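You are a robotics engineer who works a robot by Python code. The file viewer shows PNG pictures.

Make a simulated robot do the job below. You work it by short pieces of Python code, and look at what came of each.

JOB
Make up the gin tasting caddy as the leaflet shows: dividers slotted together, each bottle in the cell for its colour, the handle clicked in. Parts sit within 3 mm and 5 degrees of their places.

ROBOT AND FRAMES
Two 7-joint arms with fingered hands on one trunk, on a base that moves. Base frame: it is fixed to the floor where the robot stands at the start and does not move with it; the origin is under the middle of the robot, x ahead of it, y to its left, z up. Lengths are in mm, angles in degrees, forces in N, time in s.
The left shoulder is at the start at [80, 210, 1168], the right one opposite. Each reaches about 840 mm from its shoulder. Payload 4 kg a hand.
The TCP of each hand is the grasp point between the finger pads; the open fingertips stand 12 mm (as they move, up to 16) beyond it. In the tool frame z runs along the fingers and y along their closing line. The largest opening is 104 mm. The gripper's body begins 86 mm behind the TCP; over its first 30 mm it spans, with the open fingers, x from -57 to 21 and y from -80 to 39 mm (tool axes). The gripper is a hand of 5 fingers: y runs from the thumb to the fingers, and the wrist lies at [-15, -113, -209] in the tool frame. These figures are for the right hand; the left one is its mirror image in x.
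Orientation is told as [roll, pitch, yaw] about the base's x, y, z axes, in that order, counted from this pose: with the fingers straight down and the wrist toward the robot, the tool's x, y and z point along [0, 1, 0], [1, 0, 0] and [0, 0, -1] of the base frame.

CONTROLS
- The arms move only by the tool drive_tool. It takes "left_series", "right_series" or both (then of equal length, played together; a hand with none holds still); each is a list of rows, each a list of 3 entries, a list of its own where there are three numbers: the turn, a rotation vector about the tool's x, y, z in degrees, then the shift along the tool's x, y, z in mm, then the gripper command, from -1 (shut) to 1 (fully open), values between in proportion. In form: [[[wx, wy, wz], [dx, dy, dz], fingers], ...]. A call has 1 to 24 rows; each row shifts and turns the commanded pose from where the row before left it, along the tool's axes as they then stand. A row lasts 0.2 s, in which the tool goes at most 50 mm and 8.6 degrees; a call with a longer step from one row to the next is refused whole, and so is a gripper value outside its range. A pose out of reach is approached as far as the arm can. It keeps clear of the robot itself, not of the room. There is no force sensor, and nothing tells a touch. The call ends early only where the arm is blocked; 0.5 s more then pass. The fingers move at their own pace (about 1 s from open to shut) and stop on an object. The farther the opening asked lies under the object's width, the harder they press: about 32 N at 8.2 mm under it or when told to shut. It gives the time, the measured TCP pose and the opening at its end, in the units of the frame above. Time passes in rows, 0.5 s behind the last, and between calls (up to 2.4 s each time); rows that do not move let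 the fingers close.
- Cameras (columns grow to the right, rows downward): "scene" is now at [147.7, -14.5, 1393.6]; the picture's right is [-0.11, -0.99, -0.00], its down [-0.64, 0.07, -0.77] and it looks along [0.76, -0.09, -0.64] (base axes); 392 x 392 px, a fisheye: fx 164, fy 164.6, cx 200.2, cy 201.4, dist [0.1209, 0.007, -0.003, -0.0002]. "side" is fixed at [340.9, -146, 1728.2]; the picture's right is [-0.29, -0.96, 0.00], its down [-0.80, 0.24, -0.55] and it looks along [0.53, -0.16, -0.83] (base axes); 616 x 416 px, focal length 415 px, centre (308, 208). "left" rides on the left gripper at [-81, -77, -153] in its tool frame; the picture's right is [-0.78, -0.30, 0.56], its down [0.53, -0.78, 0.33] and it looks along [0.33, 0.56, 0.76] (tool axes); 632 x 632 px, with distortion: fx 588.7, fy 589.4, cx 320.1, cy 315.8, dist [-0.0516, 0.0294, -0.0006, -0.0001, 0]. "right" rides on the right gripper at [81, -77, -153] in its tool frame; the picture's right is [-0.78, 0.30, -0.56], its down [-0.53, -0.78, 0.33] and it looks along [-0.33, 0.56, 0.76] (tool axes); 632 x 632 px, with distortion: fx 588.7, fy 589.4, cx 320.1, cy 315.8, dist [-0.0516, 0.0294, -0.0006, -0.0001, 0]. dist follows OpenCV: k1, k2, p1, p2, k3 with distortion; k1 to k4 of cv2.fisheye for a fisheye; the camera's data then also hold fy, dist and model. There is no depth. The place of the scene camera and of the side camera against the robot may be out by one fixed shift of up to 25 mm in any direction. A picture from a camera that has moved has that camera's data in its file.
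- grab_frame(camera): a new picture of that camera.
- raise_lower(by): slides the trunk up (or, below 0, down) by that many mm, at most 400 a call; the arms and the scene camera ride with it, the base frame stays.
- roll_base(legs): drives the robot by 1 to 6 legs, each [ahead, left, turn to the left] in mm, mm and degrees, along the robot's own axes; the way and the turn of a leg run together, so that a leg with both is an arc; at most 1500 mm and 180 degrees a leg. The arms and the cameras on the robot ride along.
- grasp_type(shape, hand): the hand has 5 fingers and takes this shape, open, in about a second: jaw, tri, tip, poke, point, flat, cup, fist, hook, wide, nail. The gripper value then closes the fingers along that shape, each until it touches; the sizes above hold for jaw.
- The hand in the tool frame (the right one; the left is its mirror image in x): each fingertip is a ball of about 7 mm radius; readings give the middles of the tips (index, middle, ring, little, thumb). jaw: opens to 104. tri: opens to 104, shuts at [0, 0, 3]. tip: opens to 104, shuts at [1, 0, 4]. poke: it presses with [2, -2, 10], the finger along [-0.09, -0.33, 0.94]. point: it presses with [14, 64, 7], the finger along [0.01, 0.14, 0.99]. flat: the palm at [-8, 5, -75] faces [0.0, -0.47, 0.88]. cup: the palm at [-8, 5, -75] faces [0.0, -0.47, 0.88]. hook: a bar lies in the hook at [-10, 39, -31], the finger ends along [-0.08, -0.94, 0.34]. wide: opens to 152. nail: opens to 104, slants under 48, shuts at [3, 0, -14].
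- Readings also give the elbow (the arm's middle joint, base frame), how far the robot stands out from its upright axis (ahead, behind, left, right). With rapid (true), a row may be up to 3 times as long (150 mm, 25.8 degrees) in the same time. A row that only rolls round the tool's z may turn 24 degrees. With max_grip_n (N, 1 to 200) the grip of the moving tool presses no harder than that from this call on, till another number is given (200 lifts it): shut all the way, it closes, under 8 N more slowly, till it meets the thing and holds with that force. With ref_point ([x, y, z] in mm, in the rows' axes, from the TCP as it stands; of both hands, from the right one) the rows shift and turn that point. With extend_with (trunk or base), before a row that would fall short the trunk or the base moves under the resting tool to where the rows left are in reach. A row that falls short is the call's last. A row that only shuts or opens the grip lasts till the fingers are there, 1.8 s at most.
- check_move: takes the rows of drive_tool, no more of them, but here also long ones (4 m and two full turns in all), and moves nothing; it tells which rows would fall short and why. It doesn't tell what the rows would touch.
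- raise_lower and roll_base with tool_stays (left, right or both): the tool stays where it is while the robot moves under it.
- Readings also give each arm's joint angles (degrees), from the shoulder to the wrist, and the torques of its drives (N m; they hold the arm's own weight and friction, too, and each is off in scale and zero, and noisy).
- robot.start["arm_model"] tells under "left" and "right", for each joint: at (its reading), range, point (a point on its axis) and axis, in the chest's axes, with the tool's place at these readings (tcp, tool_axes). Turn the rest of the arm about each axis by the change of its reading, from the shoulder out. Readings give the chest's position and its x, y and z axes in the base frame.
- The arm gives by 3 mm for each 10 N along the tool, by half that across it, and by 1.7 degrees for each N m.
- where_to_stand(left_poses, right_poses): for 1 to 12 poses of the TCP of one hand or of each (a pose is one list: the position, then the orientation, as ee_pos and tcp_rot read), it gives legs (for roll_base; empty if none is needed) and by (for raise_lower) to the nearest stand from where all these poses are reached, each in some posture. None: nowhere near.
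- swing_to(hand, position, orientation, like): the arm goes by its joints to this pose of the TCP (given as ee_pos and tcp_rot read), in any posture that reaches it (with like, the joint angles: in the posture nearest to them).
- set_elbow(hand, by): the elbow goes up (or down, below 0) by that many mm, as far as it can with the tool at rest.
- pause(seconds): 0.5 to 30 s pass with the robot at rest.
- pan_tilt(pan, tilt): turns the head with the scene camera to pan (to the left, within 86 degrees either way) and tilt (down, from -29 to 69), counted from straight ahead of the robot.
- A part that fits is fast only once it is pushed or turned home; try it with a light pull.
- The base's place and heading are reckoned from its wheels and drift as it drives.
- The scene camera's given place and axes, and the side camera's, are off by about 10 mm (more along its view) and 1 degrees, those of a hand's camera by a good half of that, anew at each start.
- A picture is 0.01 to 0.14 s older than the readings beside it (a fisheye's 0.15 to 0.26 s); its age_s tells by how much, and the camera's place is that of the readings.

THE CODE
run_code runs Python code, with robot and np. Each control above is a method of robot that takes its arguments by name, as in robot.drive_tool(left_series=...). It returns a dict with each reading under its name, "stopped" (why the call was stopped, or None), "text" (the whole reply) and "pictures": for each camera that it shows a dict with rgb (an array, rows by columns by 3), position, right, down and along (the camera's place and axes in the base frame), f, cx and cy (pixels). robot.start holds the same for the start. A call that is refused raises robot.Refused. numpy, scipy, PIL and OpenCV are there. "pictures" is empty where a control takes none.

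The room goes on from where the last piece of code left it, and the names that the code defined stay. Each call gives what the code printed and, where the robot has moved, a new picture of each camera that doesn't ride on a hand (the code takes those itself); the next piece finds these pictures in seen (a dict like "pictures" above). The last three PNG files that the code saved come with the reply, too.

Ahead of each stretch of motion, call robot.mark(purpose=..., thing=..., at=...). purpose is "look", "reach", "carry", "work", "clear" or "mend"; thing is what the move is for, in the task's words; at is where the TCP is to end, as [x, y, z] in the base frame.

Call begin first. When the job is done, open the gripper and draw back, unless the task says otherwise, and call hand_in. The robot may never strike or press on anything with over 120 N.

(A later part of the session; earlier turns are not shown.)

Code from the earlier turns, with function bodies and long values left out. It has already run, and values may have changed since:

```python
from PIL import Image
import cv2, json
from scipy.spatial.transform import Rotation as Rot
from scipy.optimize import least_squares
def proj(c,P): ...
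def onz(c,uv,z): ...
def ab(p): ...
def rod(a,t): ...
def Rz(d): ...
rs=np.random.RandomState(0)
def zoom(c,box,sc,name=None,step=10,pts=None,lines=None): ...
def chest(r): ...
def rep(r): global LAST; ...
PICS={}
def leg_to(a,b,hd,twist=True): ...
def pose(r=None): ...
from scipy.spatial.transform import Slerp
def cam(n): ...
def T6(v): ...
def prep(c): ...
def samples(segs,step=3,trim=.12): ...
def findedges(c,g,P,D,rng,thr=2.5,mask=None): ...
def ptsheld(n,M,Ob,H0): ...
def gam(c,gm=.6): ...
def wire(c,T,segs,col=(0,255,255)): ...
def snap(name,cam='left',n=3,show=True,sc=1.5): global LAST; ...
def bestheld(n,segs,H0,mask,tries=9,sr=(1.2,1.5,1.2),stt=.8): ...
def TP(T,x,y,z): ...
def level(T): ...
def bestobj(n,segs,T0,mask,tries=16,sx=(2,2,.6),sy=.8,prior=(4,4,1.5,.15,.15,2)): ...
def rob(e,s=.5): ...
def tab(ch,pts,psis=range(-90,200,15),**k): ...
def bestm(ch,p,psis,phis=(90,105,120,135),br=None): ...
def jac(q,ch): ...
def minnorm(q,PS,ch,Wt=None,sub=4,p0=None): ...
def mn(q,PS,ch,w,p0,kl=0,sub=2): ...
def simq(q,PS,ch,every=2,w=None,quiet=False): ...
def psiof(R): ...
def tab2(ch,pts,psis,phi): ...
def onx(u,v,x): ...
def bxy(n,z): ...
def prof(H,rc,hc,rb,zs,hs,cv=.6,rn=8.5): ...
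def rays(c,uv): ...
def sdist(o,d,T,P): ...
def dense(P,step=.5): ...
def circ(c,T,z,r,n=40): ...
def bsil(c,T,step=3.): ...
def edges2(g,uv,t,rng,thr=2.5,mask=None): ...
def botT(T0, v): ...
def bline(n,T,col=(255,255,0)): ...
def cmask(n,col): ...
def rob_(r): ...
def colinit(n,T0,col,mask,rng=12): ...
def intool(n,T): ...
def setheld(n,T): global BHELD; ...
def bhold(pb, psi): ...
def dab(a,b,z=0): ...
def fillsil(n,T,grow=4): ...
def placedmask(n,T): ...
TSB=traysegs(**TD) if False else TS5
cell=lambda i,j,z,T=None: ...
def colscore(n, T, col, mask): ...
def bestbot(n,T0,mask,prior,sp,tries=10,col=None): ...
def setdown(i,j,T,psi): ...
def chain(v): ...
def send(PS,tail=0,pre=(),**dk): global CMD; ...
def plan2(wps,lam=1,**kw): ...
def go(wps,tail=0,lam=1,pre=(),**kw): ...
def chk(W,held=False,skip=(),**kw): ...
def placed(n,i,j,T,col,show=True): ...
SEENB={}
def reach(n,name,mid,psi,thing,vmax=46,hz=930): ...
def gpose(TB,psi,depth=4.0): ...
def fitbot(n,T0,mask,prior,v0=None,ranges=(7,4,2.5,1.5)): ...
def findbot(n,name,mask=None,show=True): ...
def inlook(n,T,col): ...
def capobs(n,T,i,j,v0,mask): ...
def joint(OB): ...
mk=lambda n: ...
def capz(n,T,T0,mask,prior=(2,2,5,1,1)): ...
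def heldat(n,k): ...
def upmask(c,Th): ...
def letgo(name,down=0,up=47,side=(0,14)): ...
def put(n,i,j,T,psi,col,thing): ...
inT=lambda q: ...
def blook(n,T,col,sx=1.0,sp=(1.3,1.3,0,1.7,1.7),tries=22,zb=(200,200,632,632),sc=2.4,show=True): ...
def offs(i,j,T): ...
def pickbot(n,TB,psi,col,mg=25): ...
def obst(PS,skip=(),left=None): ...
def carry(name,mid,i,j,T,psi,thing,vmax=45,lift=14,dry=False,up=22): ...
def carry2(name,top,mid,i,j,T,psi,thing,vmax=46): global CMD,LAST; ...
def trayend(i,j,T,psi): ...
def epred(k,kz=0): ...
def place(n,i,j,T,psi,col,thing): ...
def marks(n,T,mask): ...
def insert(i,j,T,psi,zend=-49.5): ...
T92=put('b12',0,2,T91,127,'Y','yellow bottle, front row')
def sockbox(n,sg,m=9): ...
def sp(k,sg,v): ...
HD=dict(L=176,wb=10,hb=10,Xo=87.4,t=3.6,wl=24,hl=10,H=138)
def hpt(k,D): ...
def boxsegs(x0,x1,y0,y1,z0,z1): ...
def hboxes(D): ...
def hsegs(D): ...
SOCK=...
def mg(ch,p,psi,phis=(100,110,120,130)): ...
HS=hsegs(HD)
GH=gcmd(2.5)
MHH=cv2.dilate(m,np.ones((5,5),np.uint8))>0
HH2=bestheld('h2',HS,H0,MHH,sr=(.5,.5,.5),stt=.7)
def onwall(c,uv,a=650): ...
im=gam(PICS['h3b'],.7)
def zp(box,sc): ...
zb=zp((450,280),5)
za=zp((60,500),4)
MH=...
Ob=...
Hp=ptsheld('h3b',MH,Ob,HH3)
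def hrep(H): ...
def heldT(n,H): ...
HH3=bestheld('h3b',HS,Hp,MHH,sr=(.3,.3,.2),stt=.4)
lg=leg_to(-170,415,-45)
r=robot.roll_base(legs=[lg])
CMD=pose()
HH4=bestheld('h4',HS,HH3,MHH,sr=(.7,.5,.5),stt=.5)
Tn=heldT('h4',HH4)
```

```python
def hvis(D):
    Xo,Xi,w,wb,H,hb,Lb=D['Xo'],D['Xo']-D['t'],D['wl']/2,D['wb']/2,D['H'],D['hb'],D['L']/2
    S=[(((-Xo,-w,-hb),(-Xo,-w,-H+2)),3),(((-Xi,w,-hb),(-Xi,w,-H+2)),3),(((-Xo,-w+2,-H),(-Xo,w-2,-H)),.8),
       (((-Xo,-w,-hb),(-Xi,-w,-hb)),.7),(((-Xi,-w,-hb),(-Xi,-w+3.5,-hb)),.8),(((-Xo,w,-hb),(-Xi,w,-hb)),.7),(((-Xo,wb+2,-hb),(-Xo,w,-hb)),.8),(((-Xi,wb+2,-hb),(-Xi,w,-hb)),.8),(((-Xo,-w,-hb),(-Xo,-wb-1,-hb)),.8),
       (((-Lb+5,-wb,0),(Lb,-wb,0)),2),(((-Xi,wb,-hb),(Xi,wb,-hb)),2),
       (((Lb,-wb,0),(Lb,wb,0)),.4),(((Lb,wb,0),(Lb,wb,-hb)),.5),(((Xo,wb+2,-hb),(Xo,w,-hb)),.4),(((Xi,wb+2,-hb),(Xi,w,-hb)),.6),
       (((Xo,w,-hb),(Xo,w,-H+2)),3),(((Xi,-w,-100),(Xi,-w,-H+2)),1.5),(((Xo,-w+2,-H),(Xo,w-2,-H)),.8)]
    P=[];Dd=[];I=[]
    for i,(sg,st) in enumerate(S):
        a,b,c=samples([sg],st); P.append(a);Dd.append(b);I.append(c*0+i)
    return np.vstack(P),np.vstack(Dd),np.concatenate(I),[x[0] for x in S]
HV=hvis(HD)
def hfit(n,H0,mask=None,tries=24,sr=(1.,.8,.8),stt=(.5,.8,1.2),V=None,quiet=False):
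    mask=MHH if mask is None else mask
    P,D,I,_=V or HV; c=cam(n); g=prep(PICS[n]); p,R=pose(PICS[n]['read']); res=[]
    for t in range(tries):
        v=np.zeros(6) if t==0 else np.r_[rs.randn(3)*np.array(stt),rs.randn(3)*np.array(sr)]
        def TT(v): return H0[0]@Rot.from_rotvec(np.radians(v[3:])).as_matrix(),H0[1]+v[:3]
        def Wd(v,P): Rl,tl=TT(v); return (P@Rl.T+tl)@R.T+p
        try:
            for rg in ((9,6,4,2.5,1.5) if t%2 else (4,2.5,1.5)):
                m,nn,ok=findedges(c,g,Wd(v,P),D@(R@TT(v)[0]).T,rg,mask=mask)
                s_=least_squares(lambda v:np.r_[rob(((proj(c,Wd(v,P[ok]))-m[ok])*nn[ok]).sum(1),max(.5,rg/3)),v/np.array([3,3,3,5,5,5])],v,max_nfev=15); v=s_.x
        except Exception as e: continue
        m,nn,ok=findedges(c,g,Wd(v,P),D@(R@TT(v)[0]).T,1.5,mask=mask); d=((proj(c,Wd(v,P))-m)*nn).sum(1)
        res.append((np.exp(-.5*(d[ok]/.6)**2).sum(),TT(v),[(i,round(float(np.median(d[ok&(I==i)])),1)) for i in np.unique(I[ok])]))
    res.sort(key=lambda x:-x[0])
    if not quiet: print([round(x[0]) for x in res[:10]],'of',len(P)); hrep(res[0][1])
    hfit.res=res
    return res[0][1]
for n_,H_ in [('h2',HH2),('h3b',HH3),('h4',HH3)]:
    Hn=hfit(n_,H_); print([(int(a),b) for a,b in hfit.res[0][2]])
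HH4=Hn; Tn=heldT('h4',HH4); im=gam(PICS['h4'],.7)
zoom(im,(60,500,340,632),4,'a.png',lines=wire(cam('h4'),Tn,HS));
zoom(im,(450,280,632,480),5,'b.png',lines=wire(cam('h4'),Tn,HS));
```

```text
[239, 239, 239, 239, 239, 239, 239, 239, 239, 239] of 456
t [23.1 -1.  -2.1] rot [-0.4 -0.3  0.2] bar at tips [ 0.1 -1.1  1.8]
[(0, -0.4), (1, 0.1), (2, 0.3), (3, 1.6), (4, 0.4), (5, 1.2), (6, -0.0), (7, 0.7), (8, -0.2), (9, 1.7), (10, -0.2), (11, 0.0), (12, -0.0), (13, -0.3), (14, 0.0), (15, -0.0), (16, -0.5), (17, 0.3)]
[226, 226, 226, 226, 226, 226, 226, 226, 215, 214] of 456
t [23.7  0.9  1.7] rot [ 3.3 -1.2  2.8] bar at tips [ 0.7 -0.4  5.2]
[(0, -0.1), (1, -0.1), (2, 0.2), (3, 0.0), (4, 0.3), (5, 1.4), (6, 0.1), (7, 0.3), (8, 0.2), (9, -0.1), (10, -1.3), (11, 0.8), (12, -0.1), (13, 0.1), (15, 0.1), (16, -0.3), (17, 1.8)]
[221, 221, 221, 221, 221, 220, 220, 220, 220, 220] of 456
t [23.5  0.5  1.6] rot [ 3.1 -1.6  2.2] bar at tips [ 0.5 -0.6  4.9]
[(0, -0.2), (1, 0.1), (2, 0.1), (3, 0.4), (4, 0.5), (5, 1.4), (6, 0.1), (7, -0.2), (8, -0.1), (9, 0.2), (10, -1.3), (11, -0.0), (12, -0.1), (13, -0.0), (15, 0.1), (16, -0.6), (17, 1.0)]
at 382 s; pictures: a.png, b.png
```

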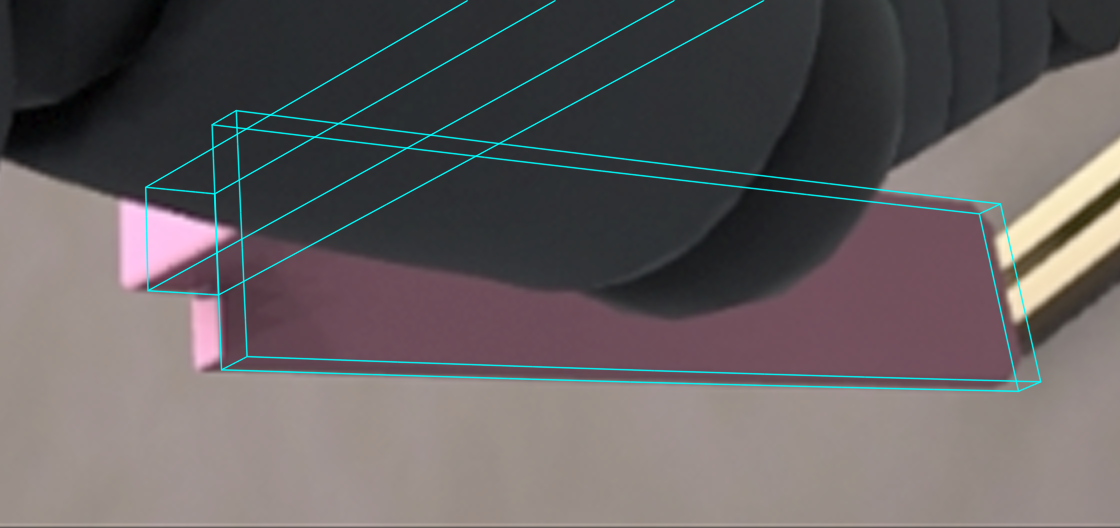

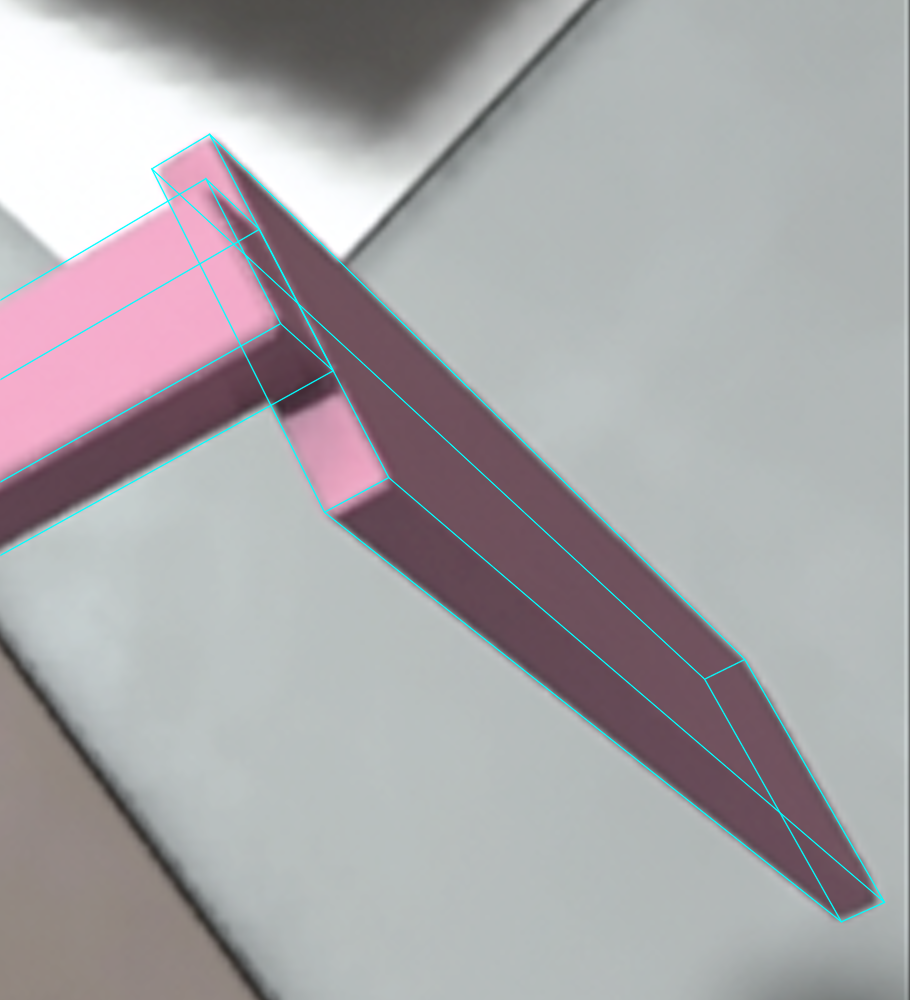

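```python
Ob4={'a':zb(209,135),'b':zb(155,170),'c':zb(389,479),'d':zb(330,514),'e':zb(280,322),'f':za(122,290),'g':za(195,371),'h':za(220,358),'i':zb(879,900),'j':za(1003,378),'k':za(966,200)}
Hp4=ptsheld('h4',MH,Ob4,HH3); hrep(Hp4)
init={'h2':HH2,'h3b':HH3,'h4':Hp4}
keys=['wb','hb','wl','t','H']
def joint(init,D0,iters=(2.5,2,1.5,1.5)):
    names=list(init); x=np.zeros(6*len(names)+len(keys)+1)
    def unpack(x):
        D=dict(D0); D.update({k:D0[k]+x[6*len(names)+i] for i,k in enumerate(keys)}); D['L']=D0['L']+x[-1]
        return D,{n:(init[n][0]@Rot.from_rotvec(np.radians(x[6*i+3:6*i+6])).as_matrix(),init[n][1]+x[6*i:6*i+3]) for i,n in enumerate(names)}
    _,_,I0,S0=hvis(D0); P0=hvis(D0)[0]
    fr=np.array([ (P0[j]-np.array(S0[i][0]))@(np.array(S0[i][1])-S0[i][0])/np.sum((np.array(S0[i][1])-S0[i][0])**2) for j,i in enumerate(I0)])
    def pts(D):
        S=np.array(hvis(D)[3],float); return S[I0,0]+(S[I0,1]-S[I0,0])*fr[:,None]
    Dd=hvis(D0)[1]
    for rg in iters:
        D,Hs=unpack(x); P=pts(D); obs={}
        for n in names:
            T=heldT(n,Hs[n]); obs[n]=findedges(cam(n),prep(PICS[n]),P@T[0].T+T[1],Dd@T[0].T,rg,mask=MHH)
        def f(x):
            D,Hs=unpack(x); P=pts(D); out=[]
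            for n in names:
                T=heldT(n,Hs[n]); m,nn,ok=obs[n]; out.append(rob(((proj(cam(n),P[ok]@T[0].T+T[1])-m[ok])*nn[ok]).sum(1),.6))
            return np.r_[np.concatenate(out),x[6*len(names):]/np.array([.3,.3,.3,.2,.5,.3])]
        x=least_squares(f,x,max_nfev=10).x
    D,Hs=unpack(x); P=pts(D)
    for n in names:
        T=heldT(n,Hs[n]); m,nn,ok=obs[n]; d=((proj(cam(n),P@T[0].T+T[1])-m)*nn).sum(1); hrep(Hs[n]); print([(int(i),round(float(np.median(d[ok&(I0==i)])),1)) for i in np.unique(I0[ok])])
    print({k:round(v,2) for k,v in D.items()}); return D,Hs
HD2,Hs=joint(init,HD); HD2['hl']=HD2['hb']
HS2=hsegs(HD2); Tn=heldT('h4',Hs['h4'])
zoom(im,(60,500,340,632),4,'a.png',lines=wire(cam('h4'),Tn,HS2));
zoom(im,(450,280,632,480),5,'b.png',lines=wire(cam('h4'),Tn,HS2));
```

```text
t [23.1 -0.1 -1.3] rot [ 2.9 -1.2  2.5] bar at tips [ 0.1 -1.3  2.2]
t [23.1 -1.3 -2.1] rot [-0.4 -0.3  0.3] bar at tips [ 0.1 -1.4  1.7]
[(0, -0.1), (1, -0.1), (2, 0.2), (3, 0.0), (4, 0.1), (5, 1.2), (6, 0.1), (7, 0.4), (8, -0.0), (9, -0.2), (10, -0.0), (11, 0.0), (12, -0.3), (13, -0.1), (14, 0.5), (15, 0.0), (16, -0.7), (17, -0.2)]
t [23.3  0.  -1.5] rot [ 3.1 -1.1  3.1] bar at tips [ 0.3 -1.4  2.1]
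[(0, -0.1), (1, -0.0), (2, 0.0), (3, -0.0), (4, -0.0), (5, 1.4), (6, 0.3), (7, 0.3), (8, 0.0), (9, -0.1), (10, -0.1), (11, 0.2), (12, 0.0), (13, -0.5), (14, 0.2), (15, 0.0), (16, 0.2)]
t [23.2 -0.5 -1.7] rot [ 2.9 -1.5  2.5] bar at tips [ 0.1 -1.6  1.7]
[(0, -0.2), (1, 0.2), (2, 0.1), (3, 0.4), (4, 0.1), (5, 1.3), (6, 0.2), (7, -0.2), (8, -0.0), (9, 0.2), (10, -0.2), (11, -0.1), (12, 0.0), (13, -0.3), (14, 0.4), (15, 0.0), (16, -0.0)]
{'L': np.float64(174.92), 'wb': np.float64(9.25), 'hb': np.float64(7.92), 'Xo': 87.5, 't': np.float64(3.78), 'wl': np.float64(23.48), 'hl': 8, 'H': np.float64(135.85)}
at 382 s; pictures: a.png, b.png
```

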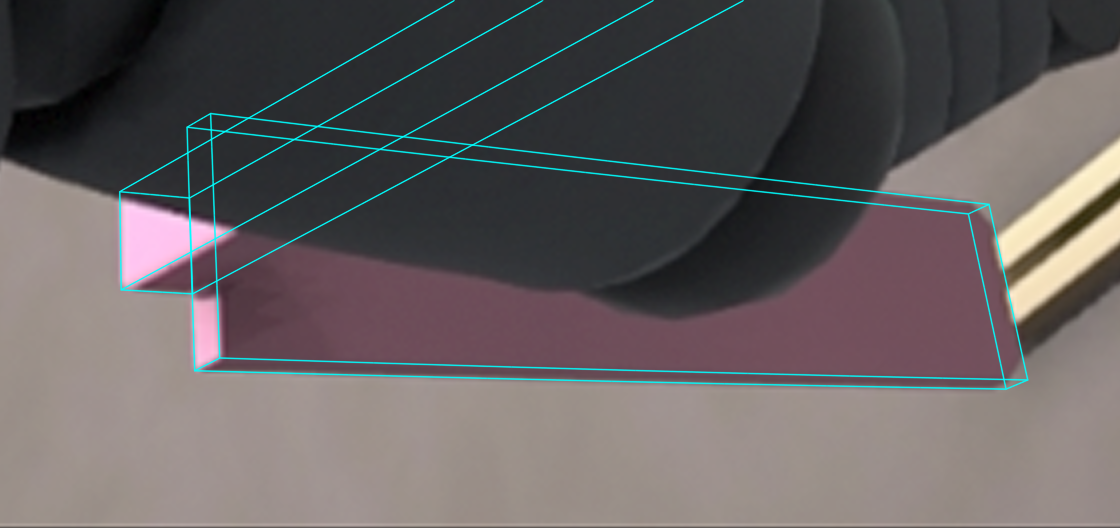

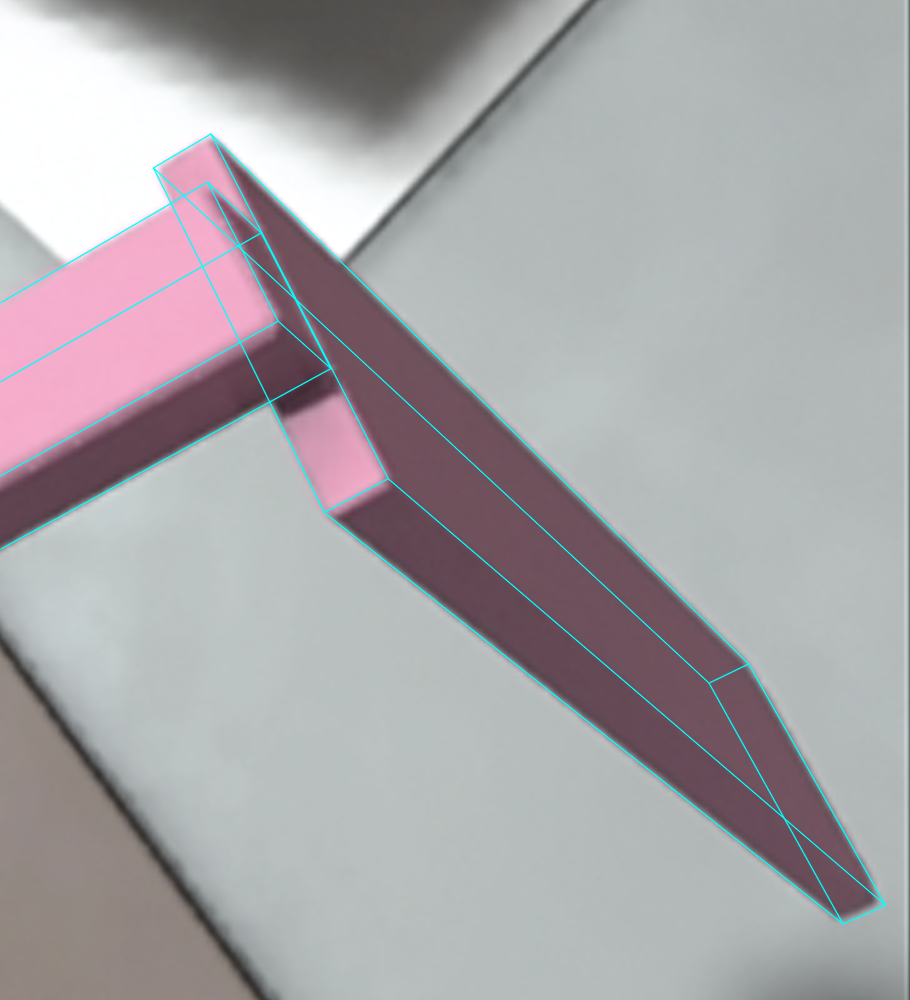

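```python
HV=hvis(HD2); HH4=Hs['h4']
for a_,b_ in [((668,843),(880,365))]:
    print(ab(np.ravel(onz(cam('h4'),np.array(a_)/1.7-.2,797))),ab(np.ravel(onz(cam('h1'),np.array(b_)/1.7-.2,797))))
HT=HD2['H']
def hpose(T,H,x=0,y=0,z=0,tilt=0,lean=0,yaw=0):
    """tool pose so that the near (left) tip's middle is at (-85.6+x,y,z) of tray T; tilt>0 lifts the far tip"""
    Rh=T[0]@Rz(yaw)@rod([0,1.,0],np.radians(-tilt))@rod([1.,0,0],np.radians(lean)); th=TP(T,-85.6+x,y,z)-Rh@np.array([-85.6,0,-HT])
    R=Rh@H[0].T; return th-R@H[1],R
Tt=level(T92)
p1,R1=hpose(Tt,HH4,z=76,tilt=1.3); p2,R2=hpose(Tt,HH4,z=48,tilt=1.3)
pm=(CMD[0]+p1)/2; pm[2]=p1[2]+2; pm+=dab(8,0)
Rm=Slerp([0,1],Rot.from_matrix([CMD[1],R1]))([.6]).as_matrix()[0]
W=[(pm,Rm,GH,34),(p1,R1,GH,30),(p2,R2,GH,16)]
PS=plan2(W,blend=.8); chk(W,blend=.8); simq(LAST['left_joint angles'],PS,chest(LAST),every=3)
for p,R,g in PS:
    Tn=(R@HH4[0],p+R@HH4[1]); print([np.round(Tt[0].T@(TP(Tn,sx*85.6,0,-HT)-Tt[1])).tolist() for sx in (-1,1)])
```

```text
[316.9 656.8 797. ] [310.9 655.7 797. ]
13 rows; every row is in reach {'m': 8, 'up': 225, 'fore': 222, 'hand': 118, 'cam': 228, 'dq': 7, 'j4': 40} {}
0 [ 388.  568. 1042.] psi 164 [33.0, 87.0, -111.0, 40.0, -54.0, 105.0, 35.0] phi 109 m 10 dq 3 {'up': 225, 'fore': 232, 'hand': 118, 'cam': 231}
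3 [ 404.  468. 1048.] psi 172 [51.0, 90.0, -112.0, 52.0, -53.0, 103.0, 36.0] phi 110 m 12 dq 6 {'up': 236, 'fore': 245, 'hand': 133, 'cam': 241}
6 [ 414.  374. 1050.] psi 179 [65.0, 91.0, -114.0, 56.0, -53.0, 104.0, 31.0] phi 112 m 11 dq 4 {'up': 242, 'fore': 246, 'hand': 145, 'cam': 244}
9 [ 419.  285. 1049.] psi 183 [75.0, 91.0, -116.0, 53.0, -55.0, 106.0, 23.0] phi 114 m 9 dq 3 {'up': 244, 'fore': 241, 'hand': 151, 'cam': 242}
12 [ 420.  263. 1021.] psi 185 [75.0, 88.0, -117.0, 49.0, -57.0, 105.0, 19.0] phi 115 m 10 dq 1 {'up': 230, 'fore': 222, 'hand': 143, 'cam': 228}
[[219.0, -15.0, 72.0], [379.0, -75.0, 68.0]]
[[185.0, -12.0, 73.0], [348.0, -65.0, 71.0]]
[[152.0, -9.0, 75.0], [317.0, -54.0, 74.0]]
[[118.0, -7.0, 77.0], [285.0, -44.0, 76.0]]
[[85.0, -4.0, 78.0], [254.0, -33.0, 79.0]]
[[54.0, -3.0, 79.0], [224.0, -26.0, 80.0]]
[[25.0, -2.0, 78.0], [195.0, -20.0, 80.0]]
[[-5.0, -2.0, 78.0], [166.0, -15.0, 80.0]]
[[-34.0, -1.0, 77.0], [136.0, -9.0, 80.0]]
[[-64.0, -0.0, 76.0], [108.0, -4.0, 80.0]]
[[-82.0, -0.0, 70.0], [89.0, -0.0, 74.0]]
[[-86.0, 0.0, 56.0], [86.0, -0.0, 60.0]]
[[-86.0, 0.0, 48.0], [86.0, -0.0, 52.0]]
at 382 s; pictures: scene, side
```

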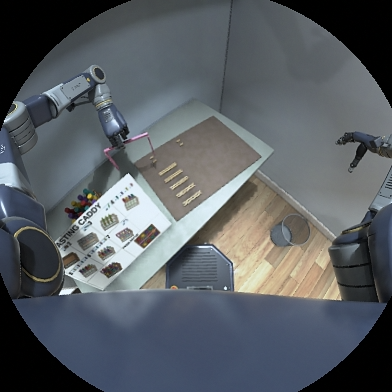

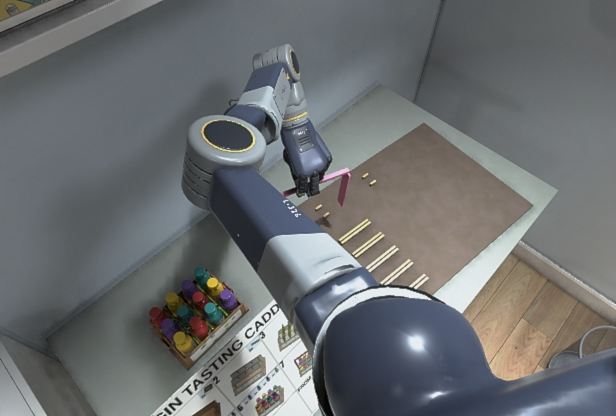

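```python
Tt=(Tt[0],Tt[1]+dab(5,1))
p1,R1=hpose(Tt,HH4,z=76,tilt=1.3); p2,R2=hpose(Tt,HH4,z=38,tilt=1.3)
pm=(CMD[0]+p1)/2; pm[2]=p1[2]+2; pm+=dab(8,0)
Rm=Slerp([0,1],Rot.from_matrix([CMD[1],R1]))([.6]).as_matrix()[0]
W=[(pm,Rm,GH,32),(p1,R1,GH,28),(p2,R2,GH,14)]
if chk(W,blend=.8):
    r=go(W,blend=.8,tail=1)
    snap('h5',show=False)
    HH5=hfit('h5',HH4); Tn=heldT('h5',HH5)
    zoom(gam(PICS['h5'],.7),(0,0,632,632),1.7,'a.png',lines=wire(cam('h5'),Tn,HS2)+wire(cam('h5'),Tt,TSB[:8]+SOCK,(255,255,0)));
    zoom(gam(PICS['h5'],.7),(200,250,632,632),2.5,'b.png');
```

```text
15 rows; every row is in reach {'m': 8, 'up': 222, 'fore': 216, 'hand': 118, 'cam': 228, 'dq': 6, 'j4': 40} {}
t 386.5 stopped: None | tcp [ 694.6   20.5 1009. ] ab [ 425.1  263.6 1009. ] rot [2.5, -2.9, -146.6] open 5.4
   q [  74.3   86.  -116.4   46.2  -58.9  105.6   18. ] phi 113 {'up': 216, 'fore': 211, 'hand': 144, 'cam': 228} chest [-171.9  419.1 1340.2] base [243.3, -406.6, -16.5]
   rows 16 meas-cmd ab [ 0.2 -0.5 -2. ] [0.24, 0.11, -0.27]
   camera reading differs by [1.6 0.5 0.5]
[274, 274, 274, 274, 274, 274, 274, 274, 274, 274] of 451
t [23.4 -0.4 -1.1] rot [ 3.1 -2.6  2.4] bar at tips [ 0.3 -1.5  1.9]
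at 386 s; pictures: scene, side, a.png, b.png
```

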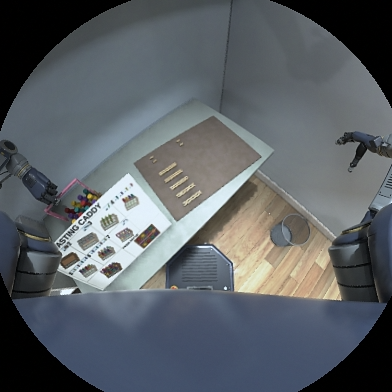

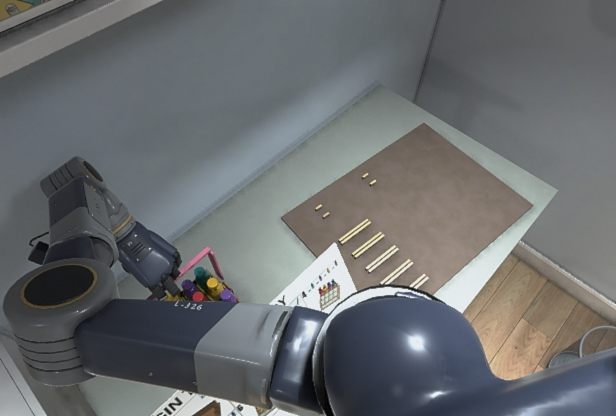

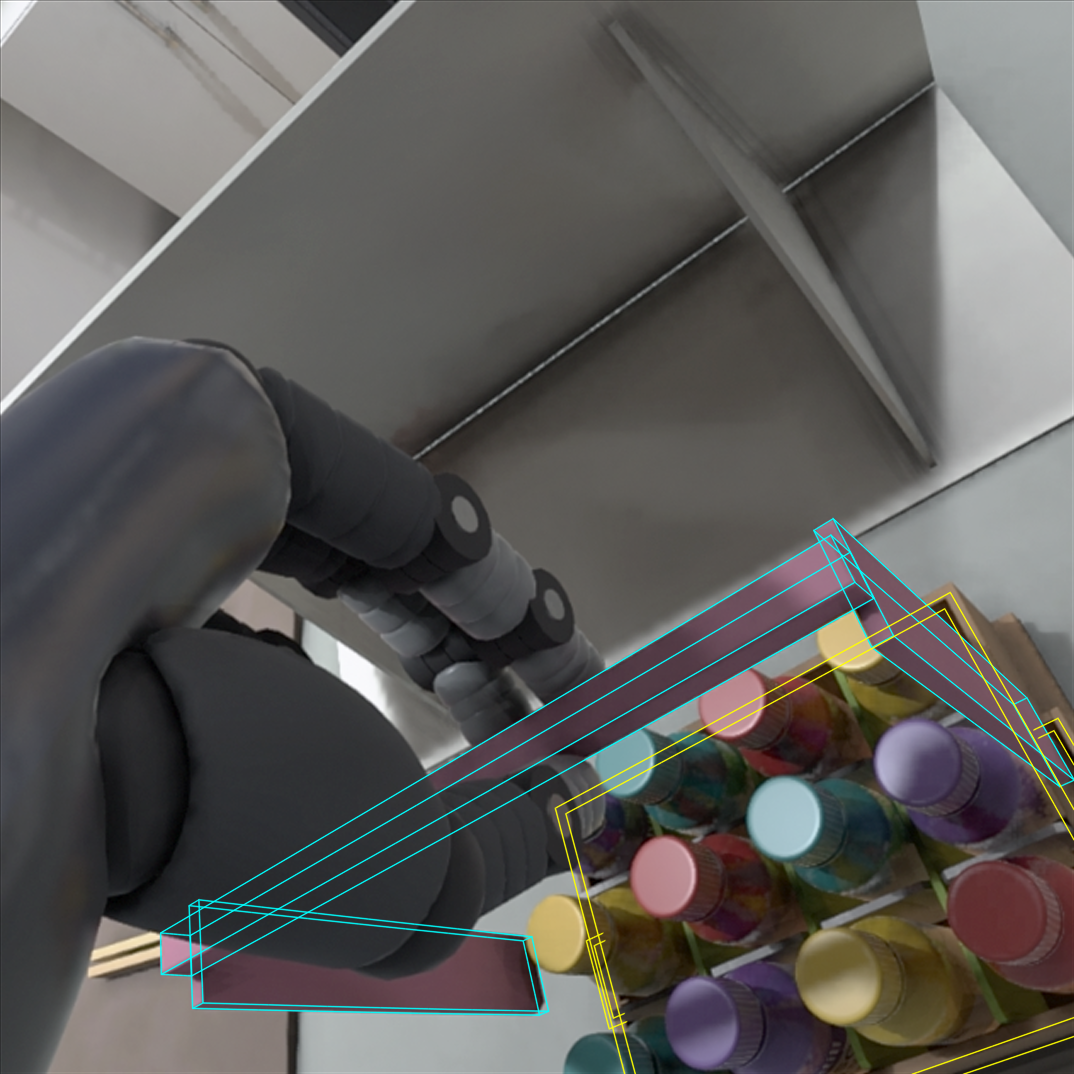

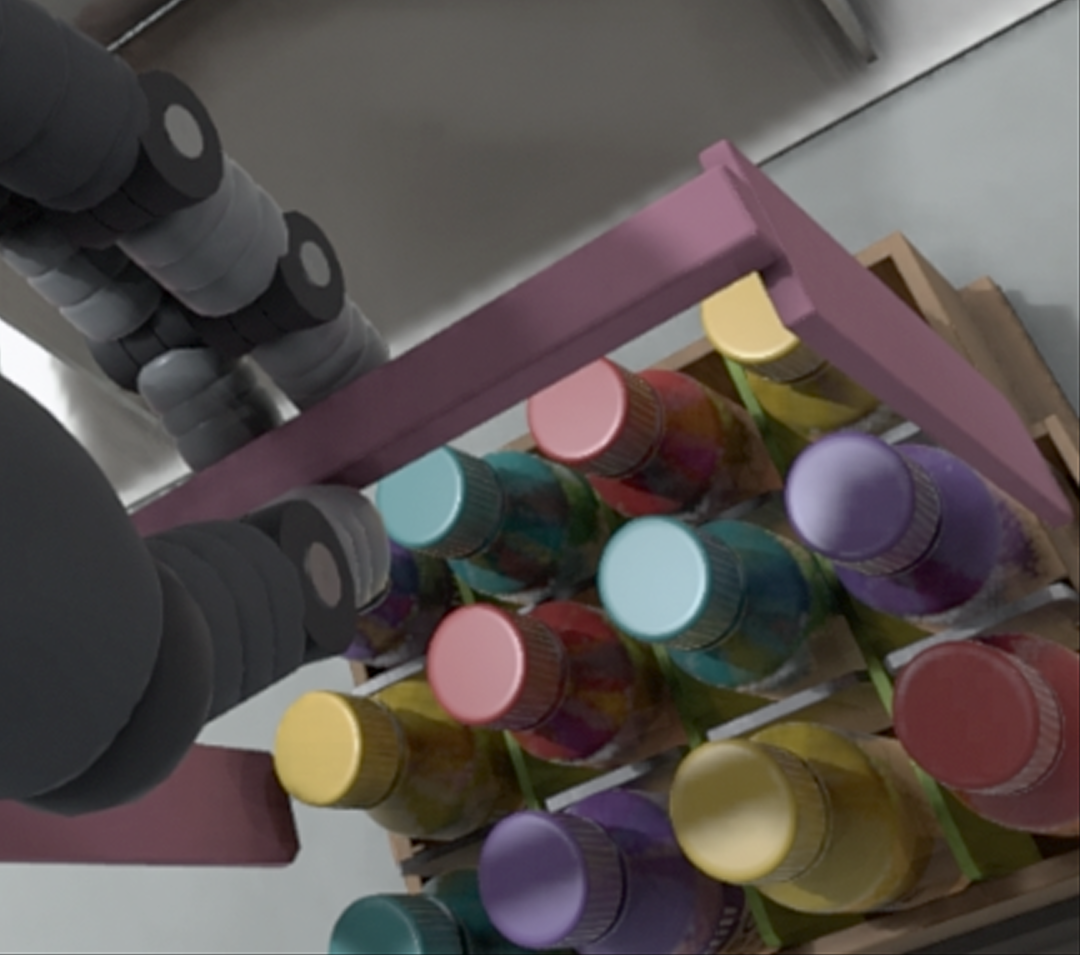

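```python
def hmask(n,H,grow=3):
    T=heldT(n,H); m=np.zeros((632,632),np.uint8)
    for b in hboxes(HD2):
        C=np.array([(x,y,z) for x in b[:2] for y in b[2:4] for z in b[4:]],float); uv=proj(cam(n),C@T[0].T+T[1]); cv2.fillConvexPoly(m,cv2.convexHull(np.round(uv).astype(np.int32)),1)
    return cv2.dilate(m,np.ones((2*grow+1,)*2,np.uint8))>0
def botmask(n,T,grow=3):
    m=np.zeros((632,632),bool)
    for (i,j),obs in SEENB.items():
        ref=np.median([o[1] for o in obs[-4:]],0); m|=fillsil(n,(np.eye(3),cell(i,j,-45,T)+T[0]@np.r_[ref,0]),grow)
    return m
mk=MHH|hmask('h5',HH5)
T5=bestobj('h5',TSB+SOCK,Tt,mk|botmask('h5',Tt,5),tries=20,sx=(2.5,2.5,.7),sy=.7,prior=(5,5,1,.03,.03,1.2))
T5=bestobj('h5',TSB+SOCK,T5,mk|botmask('h5',T5,2),tries=10,sx=(.7,.7,.4),sy=.3,prior=(5,5,1,.03,.03,1.2))
marks('h5',T5,mk)
def tips(n,H,T,pr=True):
    Tn=heldT(n,H); out=np.array([T[0].T@(TP(Tn,sx*85.6,0,-HT)-T[1])-[sx*85.6,0,0] for sx in (-1,1)])
    if pr: print('near tip',out[0],'far tip',out[1],'handle rot in tray',Rot.from_matrix(T[0].T@Tn[0]).as_rotvec(degrees=True))
    return out
tips('h5',HH5,T5)
im=gam(PICS['h5'],.6)
zoom(im,(500,320,632,540),5,'a.png',lines=wire(cam('h5'),T5,TSB+SOCK,(255,255,0))+wire(cam('h5'),Tn,HS2));
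zoom(im,(500,320,632,540),5,'b.png');
zoom(im,(290,440,632,632),3.3,'c.png',lines=wire(cam('h5'),T5,TSB+SOCK,(255,255,0)));
```

```text
[52, 51, 43, 42, 42, 39, 39, 31] at [423.8 288.9 837.9] [-0.0, 0.0, 1.91]
[100, 100, 100, 100, 100, 100, 99, 99] at [423.6 289.  837.9] [-0.0, 0.0, 1.8]
  known caps seen off by [((2, 0), [0.4, 0.3]), ((1, 0), [0.4, 0.2]), ((0, 0), [0.3, -0.3]), ((2, 1), [0.8, 0.1]), ((1, 1), [0.6, 0.2]), ((0, 1), [0.3, -0.2])]
near tip [-1.9  4.8 37.6] far tip [-1.9  5.7 37.5] handle rot in tray [0.3 0.  0.3]
at 386 s; pictures: a.png, b.png, c.png
```

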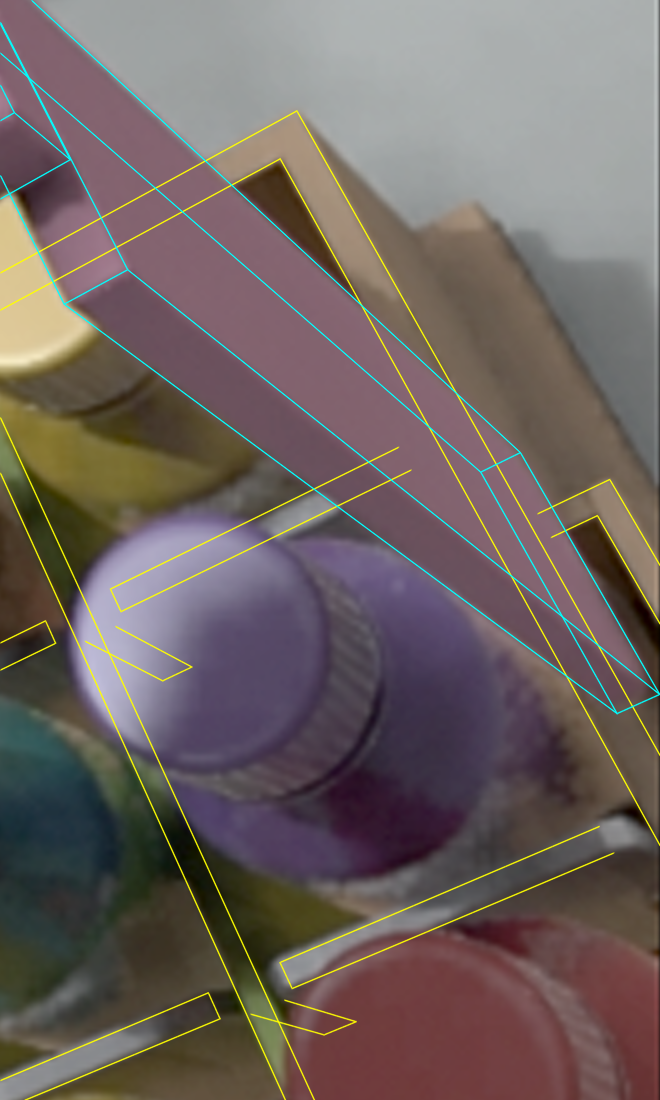

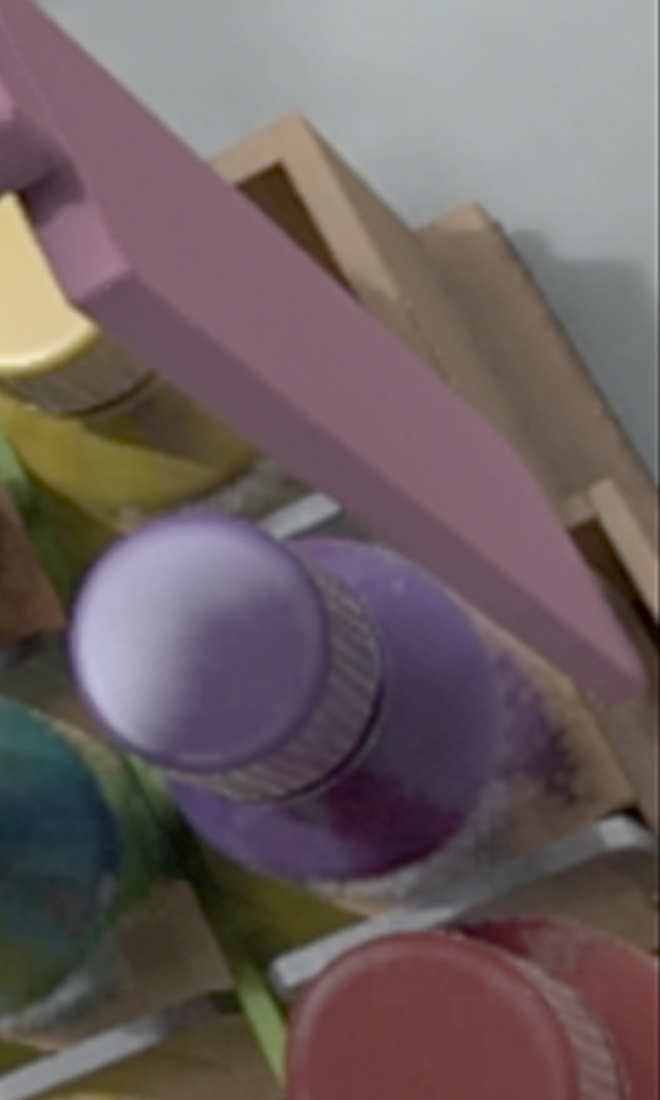

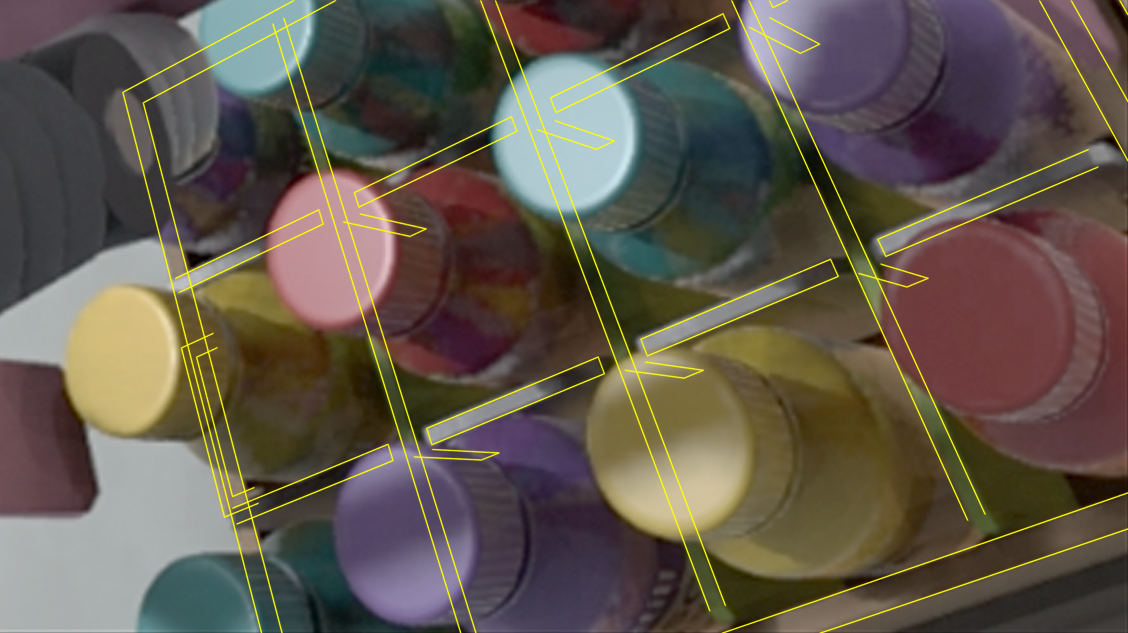

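```python
p1,R1=hpose(T5,HH5,x=-0.3,y=0,z=5,tilt=1.9)
r=go([(p1,R1,GH,12)],lam=0)
snap('h6',show=False)
HH6=hfit('h6',HH5); Tn=heldT('h6',HH6); mk=MHH|hmask('h6',HH6)
T6=bestobj('h6',TSB+SOCK,T5,mk|botmask('h6',T5,4),tries=16,sx=(1.2,1.2,.5),sy=.4,prior=(5,5,1,.03,.03,1.0))
marks('h6',T6,mk); tips('h6',HH6,T6)
im=gam(PICS['h6'],.6)
zoom(im,(500,290,632,510),5,'a.png',lines=wire(cam('h6'),T6,TSB+SOCK,(255,255,0))+wire(cam('h6'),Tn,HS2));
zoom(im,(500,290,632,510),5,'b.png');
zoom(im,(200,400,632,632),2.6,'c.png',lines=wire(cam('h6'),T6,TSB[:8]+SOCK,(255,255,0))+wire(cam('h6'),Tn,HS2));
```

```text
t 387.5 stopped: None | tcp [689.9  21.  979. ] ab [421.2 260.9 979. ] rot [4.2, -3.3, -147.2] open 5.4
   q [  74.4   82.5 -117.2   44.   -60.1  103.5   14.8] phi 113 {'up': 199, 'fore': 190, 'hand': 135, 'cam': 214} chest [-172.   419.2 1340.2] base [243.3, -406.6, -16.5]
   rows 4 meas-cmd ab [ 0.9 -0.4 -1.4] [0.13, 0.17, -0.21]
[251, 251, 250, 250, 250, 250, 250, 250, 250, 250] of 451
t [23.4 -0.4 -1.1] rot [ 3.1 -2.6  2.4] bar at tips [ 0.2 -1.6  1.8]
[53, 52, 52, 52, 50, 50, 50, 50] at [423.8 288.6 837.2] [0.0, 0.0, 1.8]
  known caps seen off by [((1, 0), [0.1, 0.2]), ((0, 0), [0.2, -0.1]), ((1, 1), [0.2, 0.6]), ((0, 1), [0.3, 0.2])]
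near tip [-0.7  0.   5.8] far tip [-0.8 -0.4 10.6] handle rot in tray [-0.1 -1.6 -0.1]
at 388 s; pictures: scene, side, a.png, b.png, c.png
```

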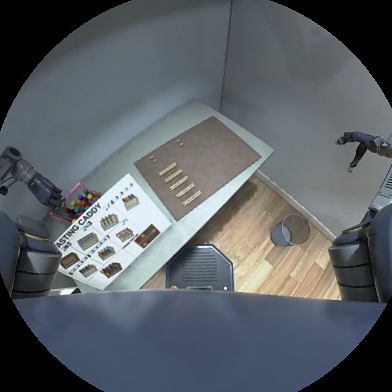

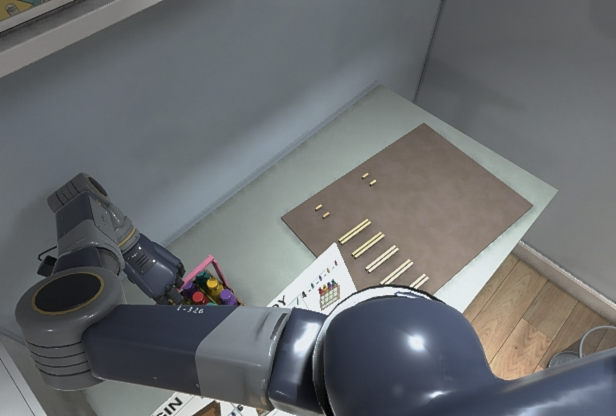

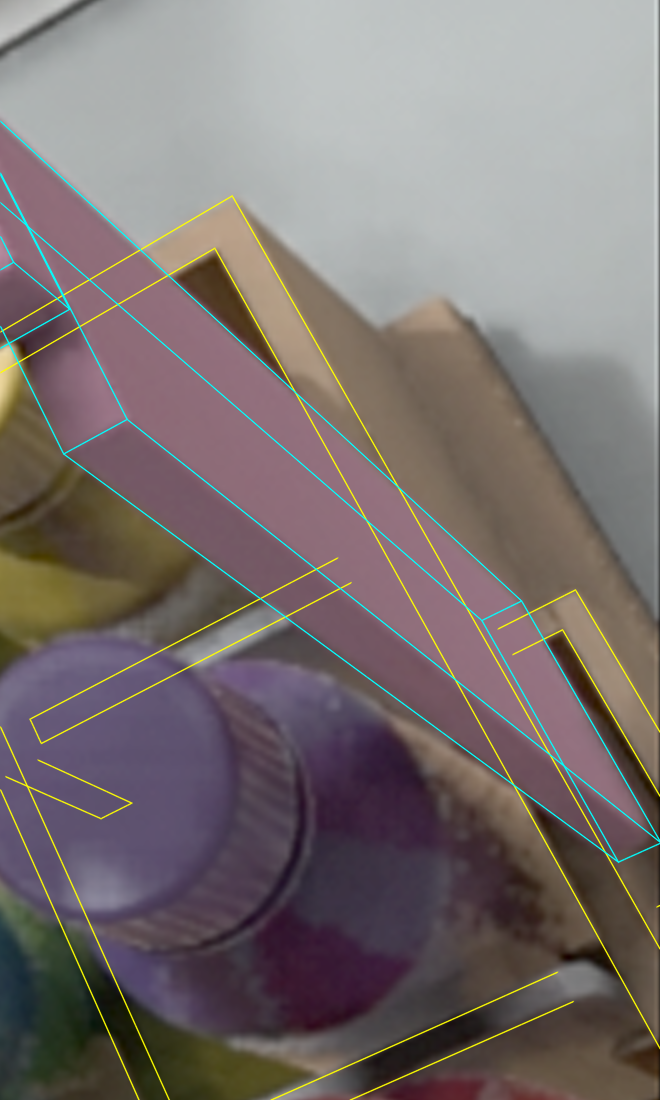

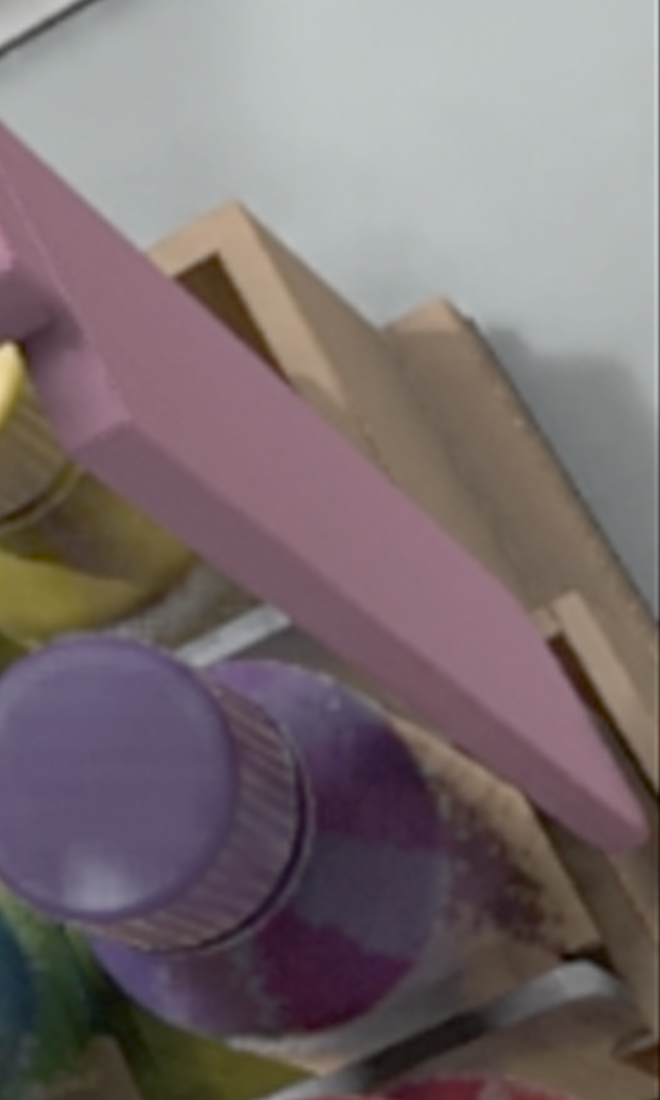

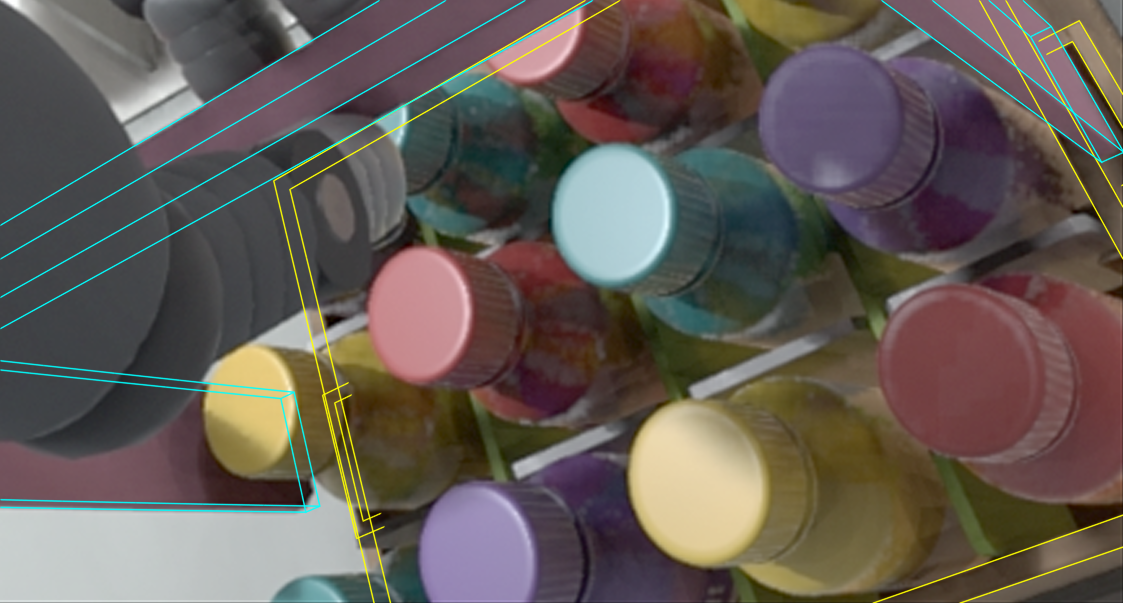

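```python
W=[hpose(T6,HH6,x=-0.7,y=0.1,z=-2.5,tilt=1.6,yaw=0.05)+(GH,4.5),hpose(T6,HH6,x=0.3,y=0.1,z=-3,tilt=1.5,yaw=0.05)+(GH,1.2),hpose(T6,HH6,x=0.2,y=0.1,z=-7,tilt=0.8,yaw=0.05)+(GH,3)]
r=go(W,lam=0,ease=False)
def hlook(n,H,T,box=(500,290,632,510)):
    snap(n,show=False)
    H=hfit(n,H,tries=14); Tn=heldT(n,H); mk=MHH|hmask(n,H)
    T=bestobj(n,TSB+SOCK,T,mk|botmask(n,T,4),tries=16,sx=(1.2,1.2,.5),sy=.4,prior=(5,5,1,.03,.03,1.0))
    marks(n,T,mk); tips(n,H,T)
    im=gam(PICS[n],.6)
    a=zoom(im,box,5,None,lines=wire(cam(n),T,TSB+SOCK,(255,255,0))+wire(cam(n),Tn,HS2)); b=zoom(im,box,5,None)
    Image.fromarray(np.hstack([a,b])).save('a.png')
    zoom(im,(60,380,632,632),2.2,'c.png',lines=wire(cam(n),T,TSB[:8]+SOCK,(255,255,0))+wire(cam(n),Tn,HS2))
    print('torques',LAST['left_joint torques'],LAST['left_fingertips'])
    return H,T
HH7,T7=hlook('h7',HH6,T6,(500,270,632,490))
```

```text
t 389.0 stopped: None | tcp [692.2  17.1 967.4] ab [421.3 265.4 967.4] rot [3.3, -3.2, -147.2] open 5.4
   q [  72.9   80.9 -117.8   42.3  -60.7  102.5   14.9] phi 113 {'up': 191, 'fore': 183, 'hand': 135, 'cam': 212} chest [-171.8  419.3 1340.2] base [243.3, -406.6, -16.5]
   rows 5 meas-cmd ab [0.8 1.3 0.6] [0.03, 0.07, -0.31]
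[252, 252, 252, 251, 251, 251, 173, 163, 161, 156] of 451
t [23.3 -0.5 -1.1] rot [ 3.1 -2.9  2.4] bar at tips [ 0.2 -1.7  1.7]
[62, 61, 60, 56, 46, 45, 43, 43] at [422.4 289.1 838.1] [-0.0, 0.0, 1.72]
  known caps seen off by [((1, 0), [0.3, 0.1]), ((0, 0), [0.4, -0.0]), ((1, 1), [0.3, 0.3]), ((0, 1), [0.2, -0.0])]
near tip [ 0.2  1.1 -5.3] far tip [ 0.2  0.4 -4. ] handle rot in tray [ 0.1 -0.4 -0.2]
torques [-0.08, 15.7, 2.22, -0.32, 0.39, 0.92, 0.08] [[-9.4, 8.1, 3.8], [9.3, 8.7, 3.8], [25.3, -4.5, -65.3], [37.5, -6.7, -69.5], [-0.4, -12.4, 3.4]]
at 389 s; pictures: scene, side, a.png, c.png
```

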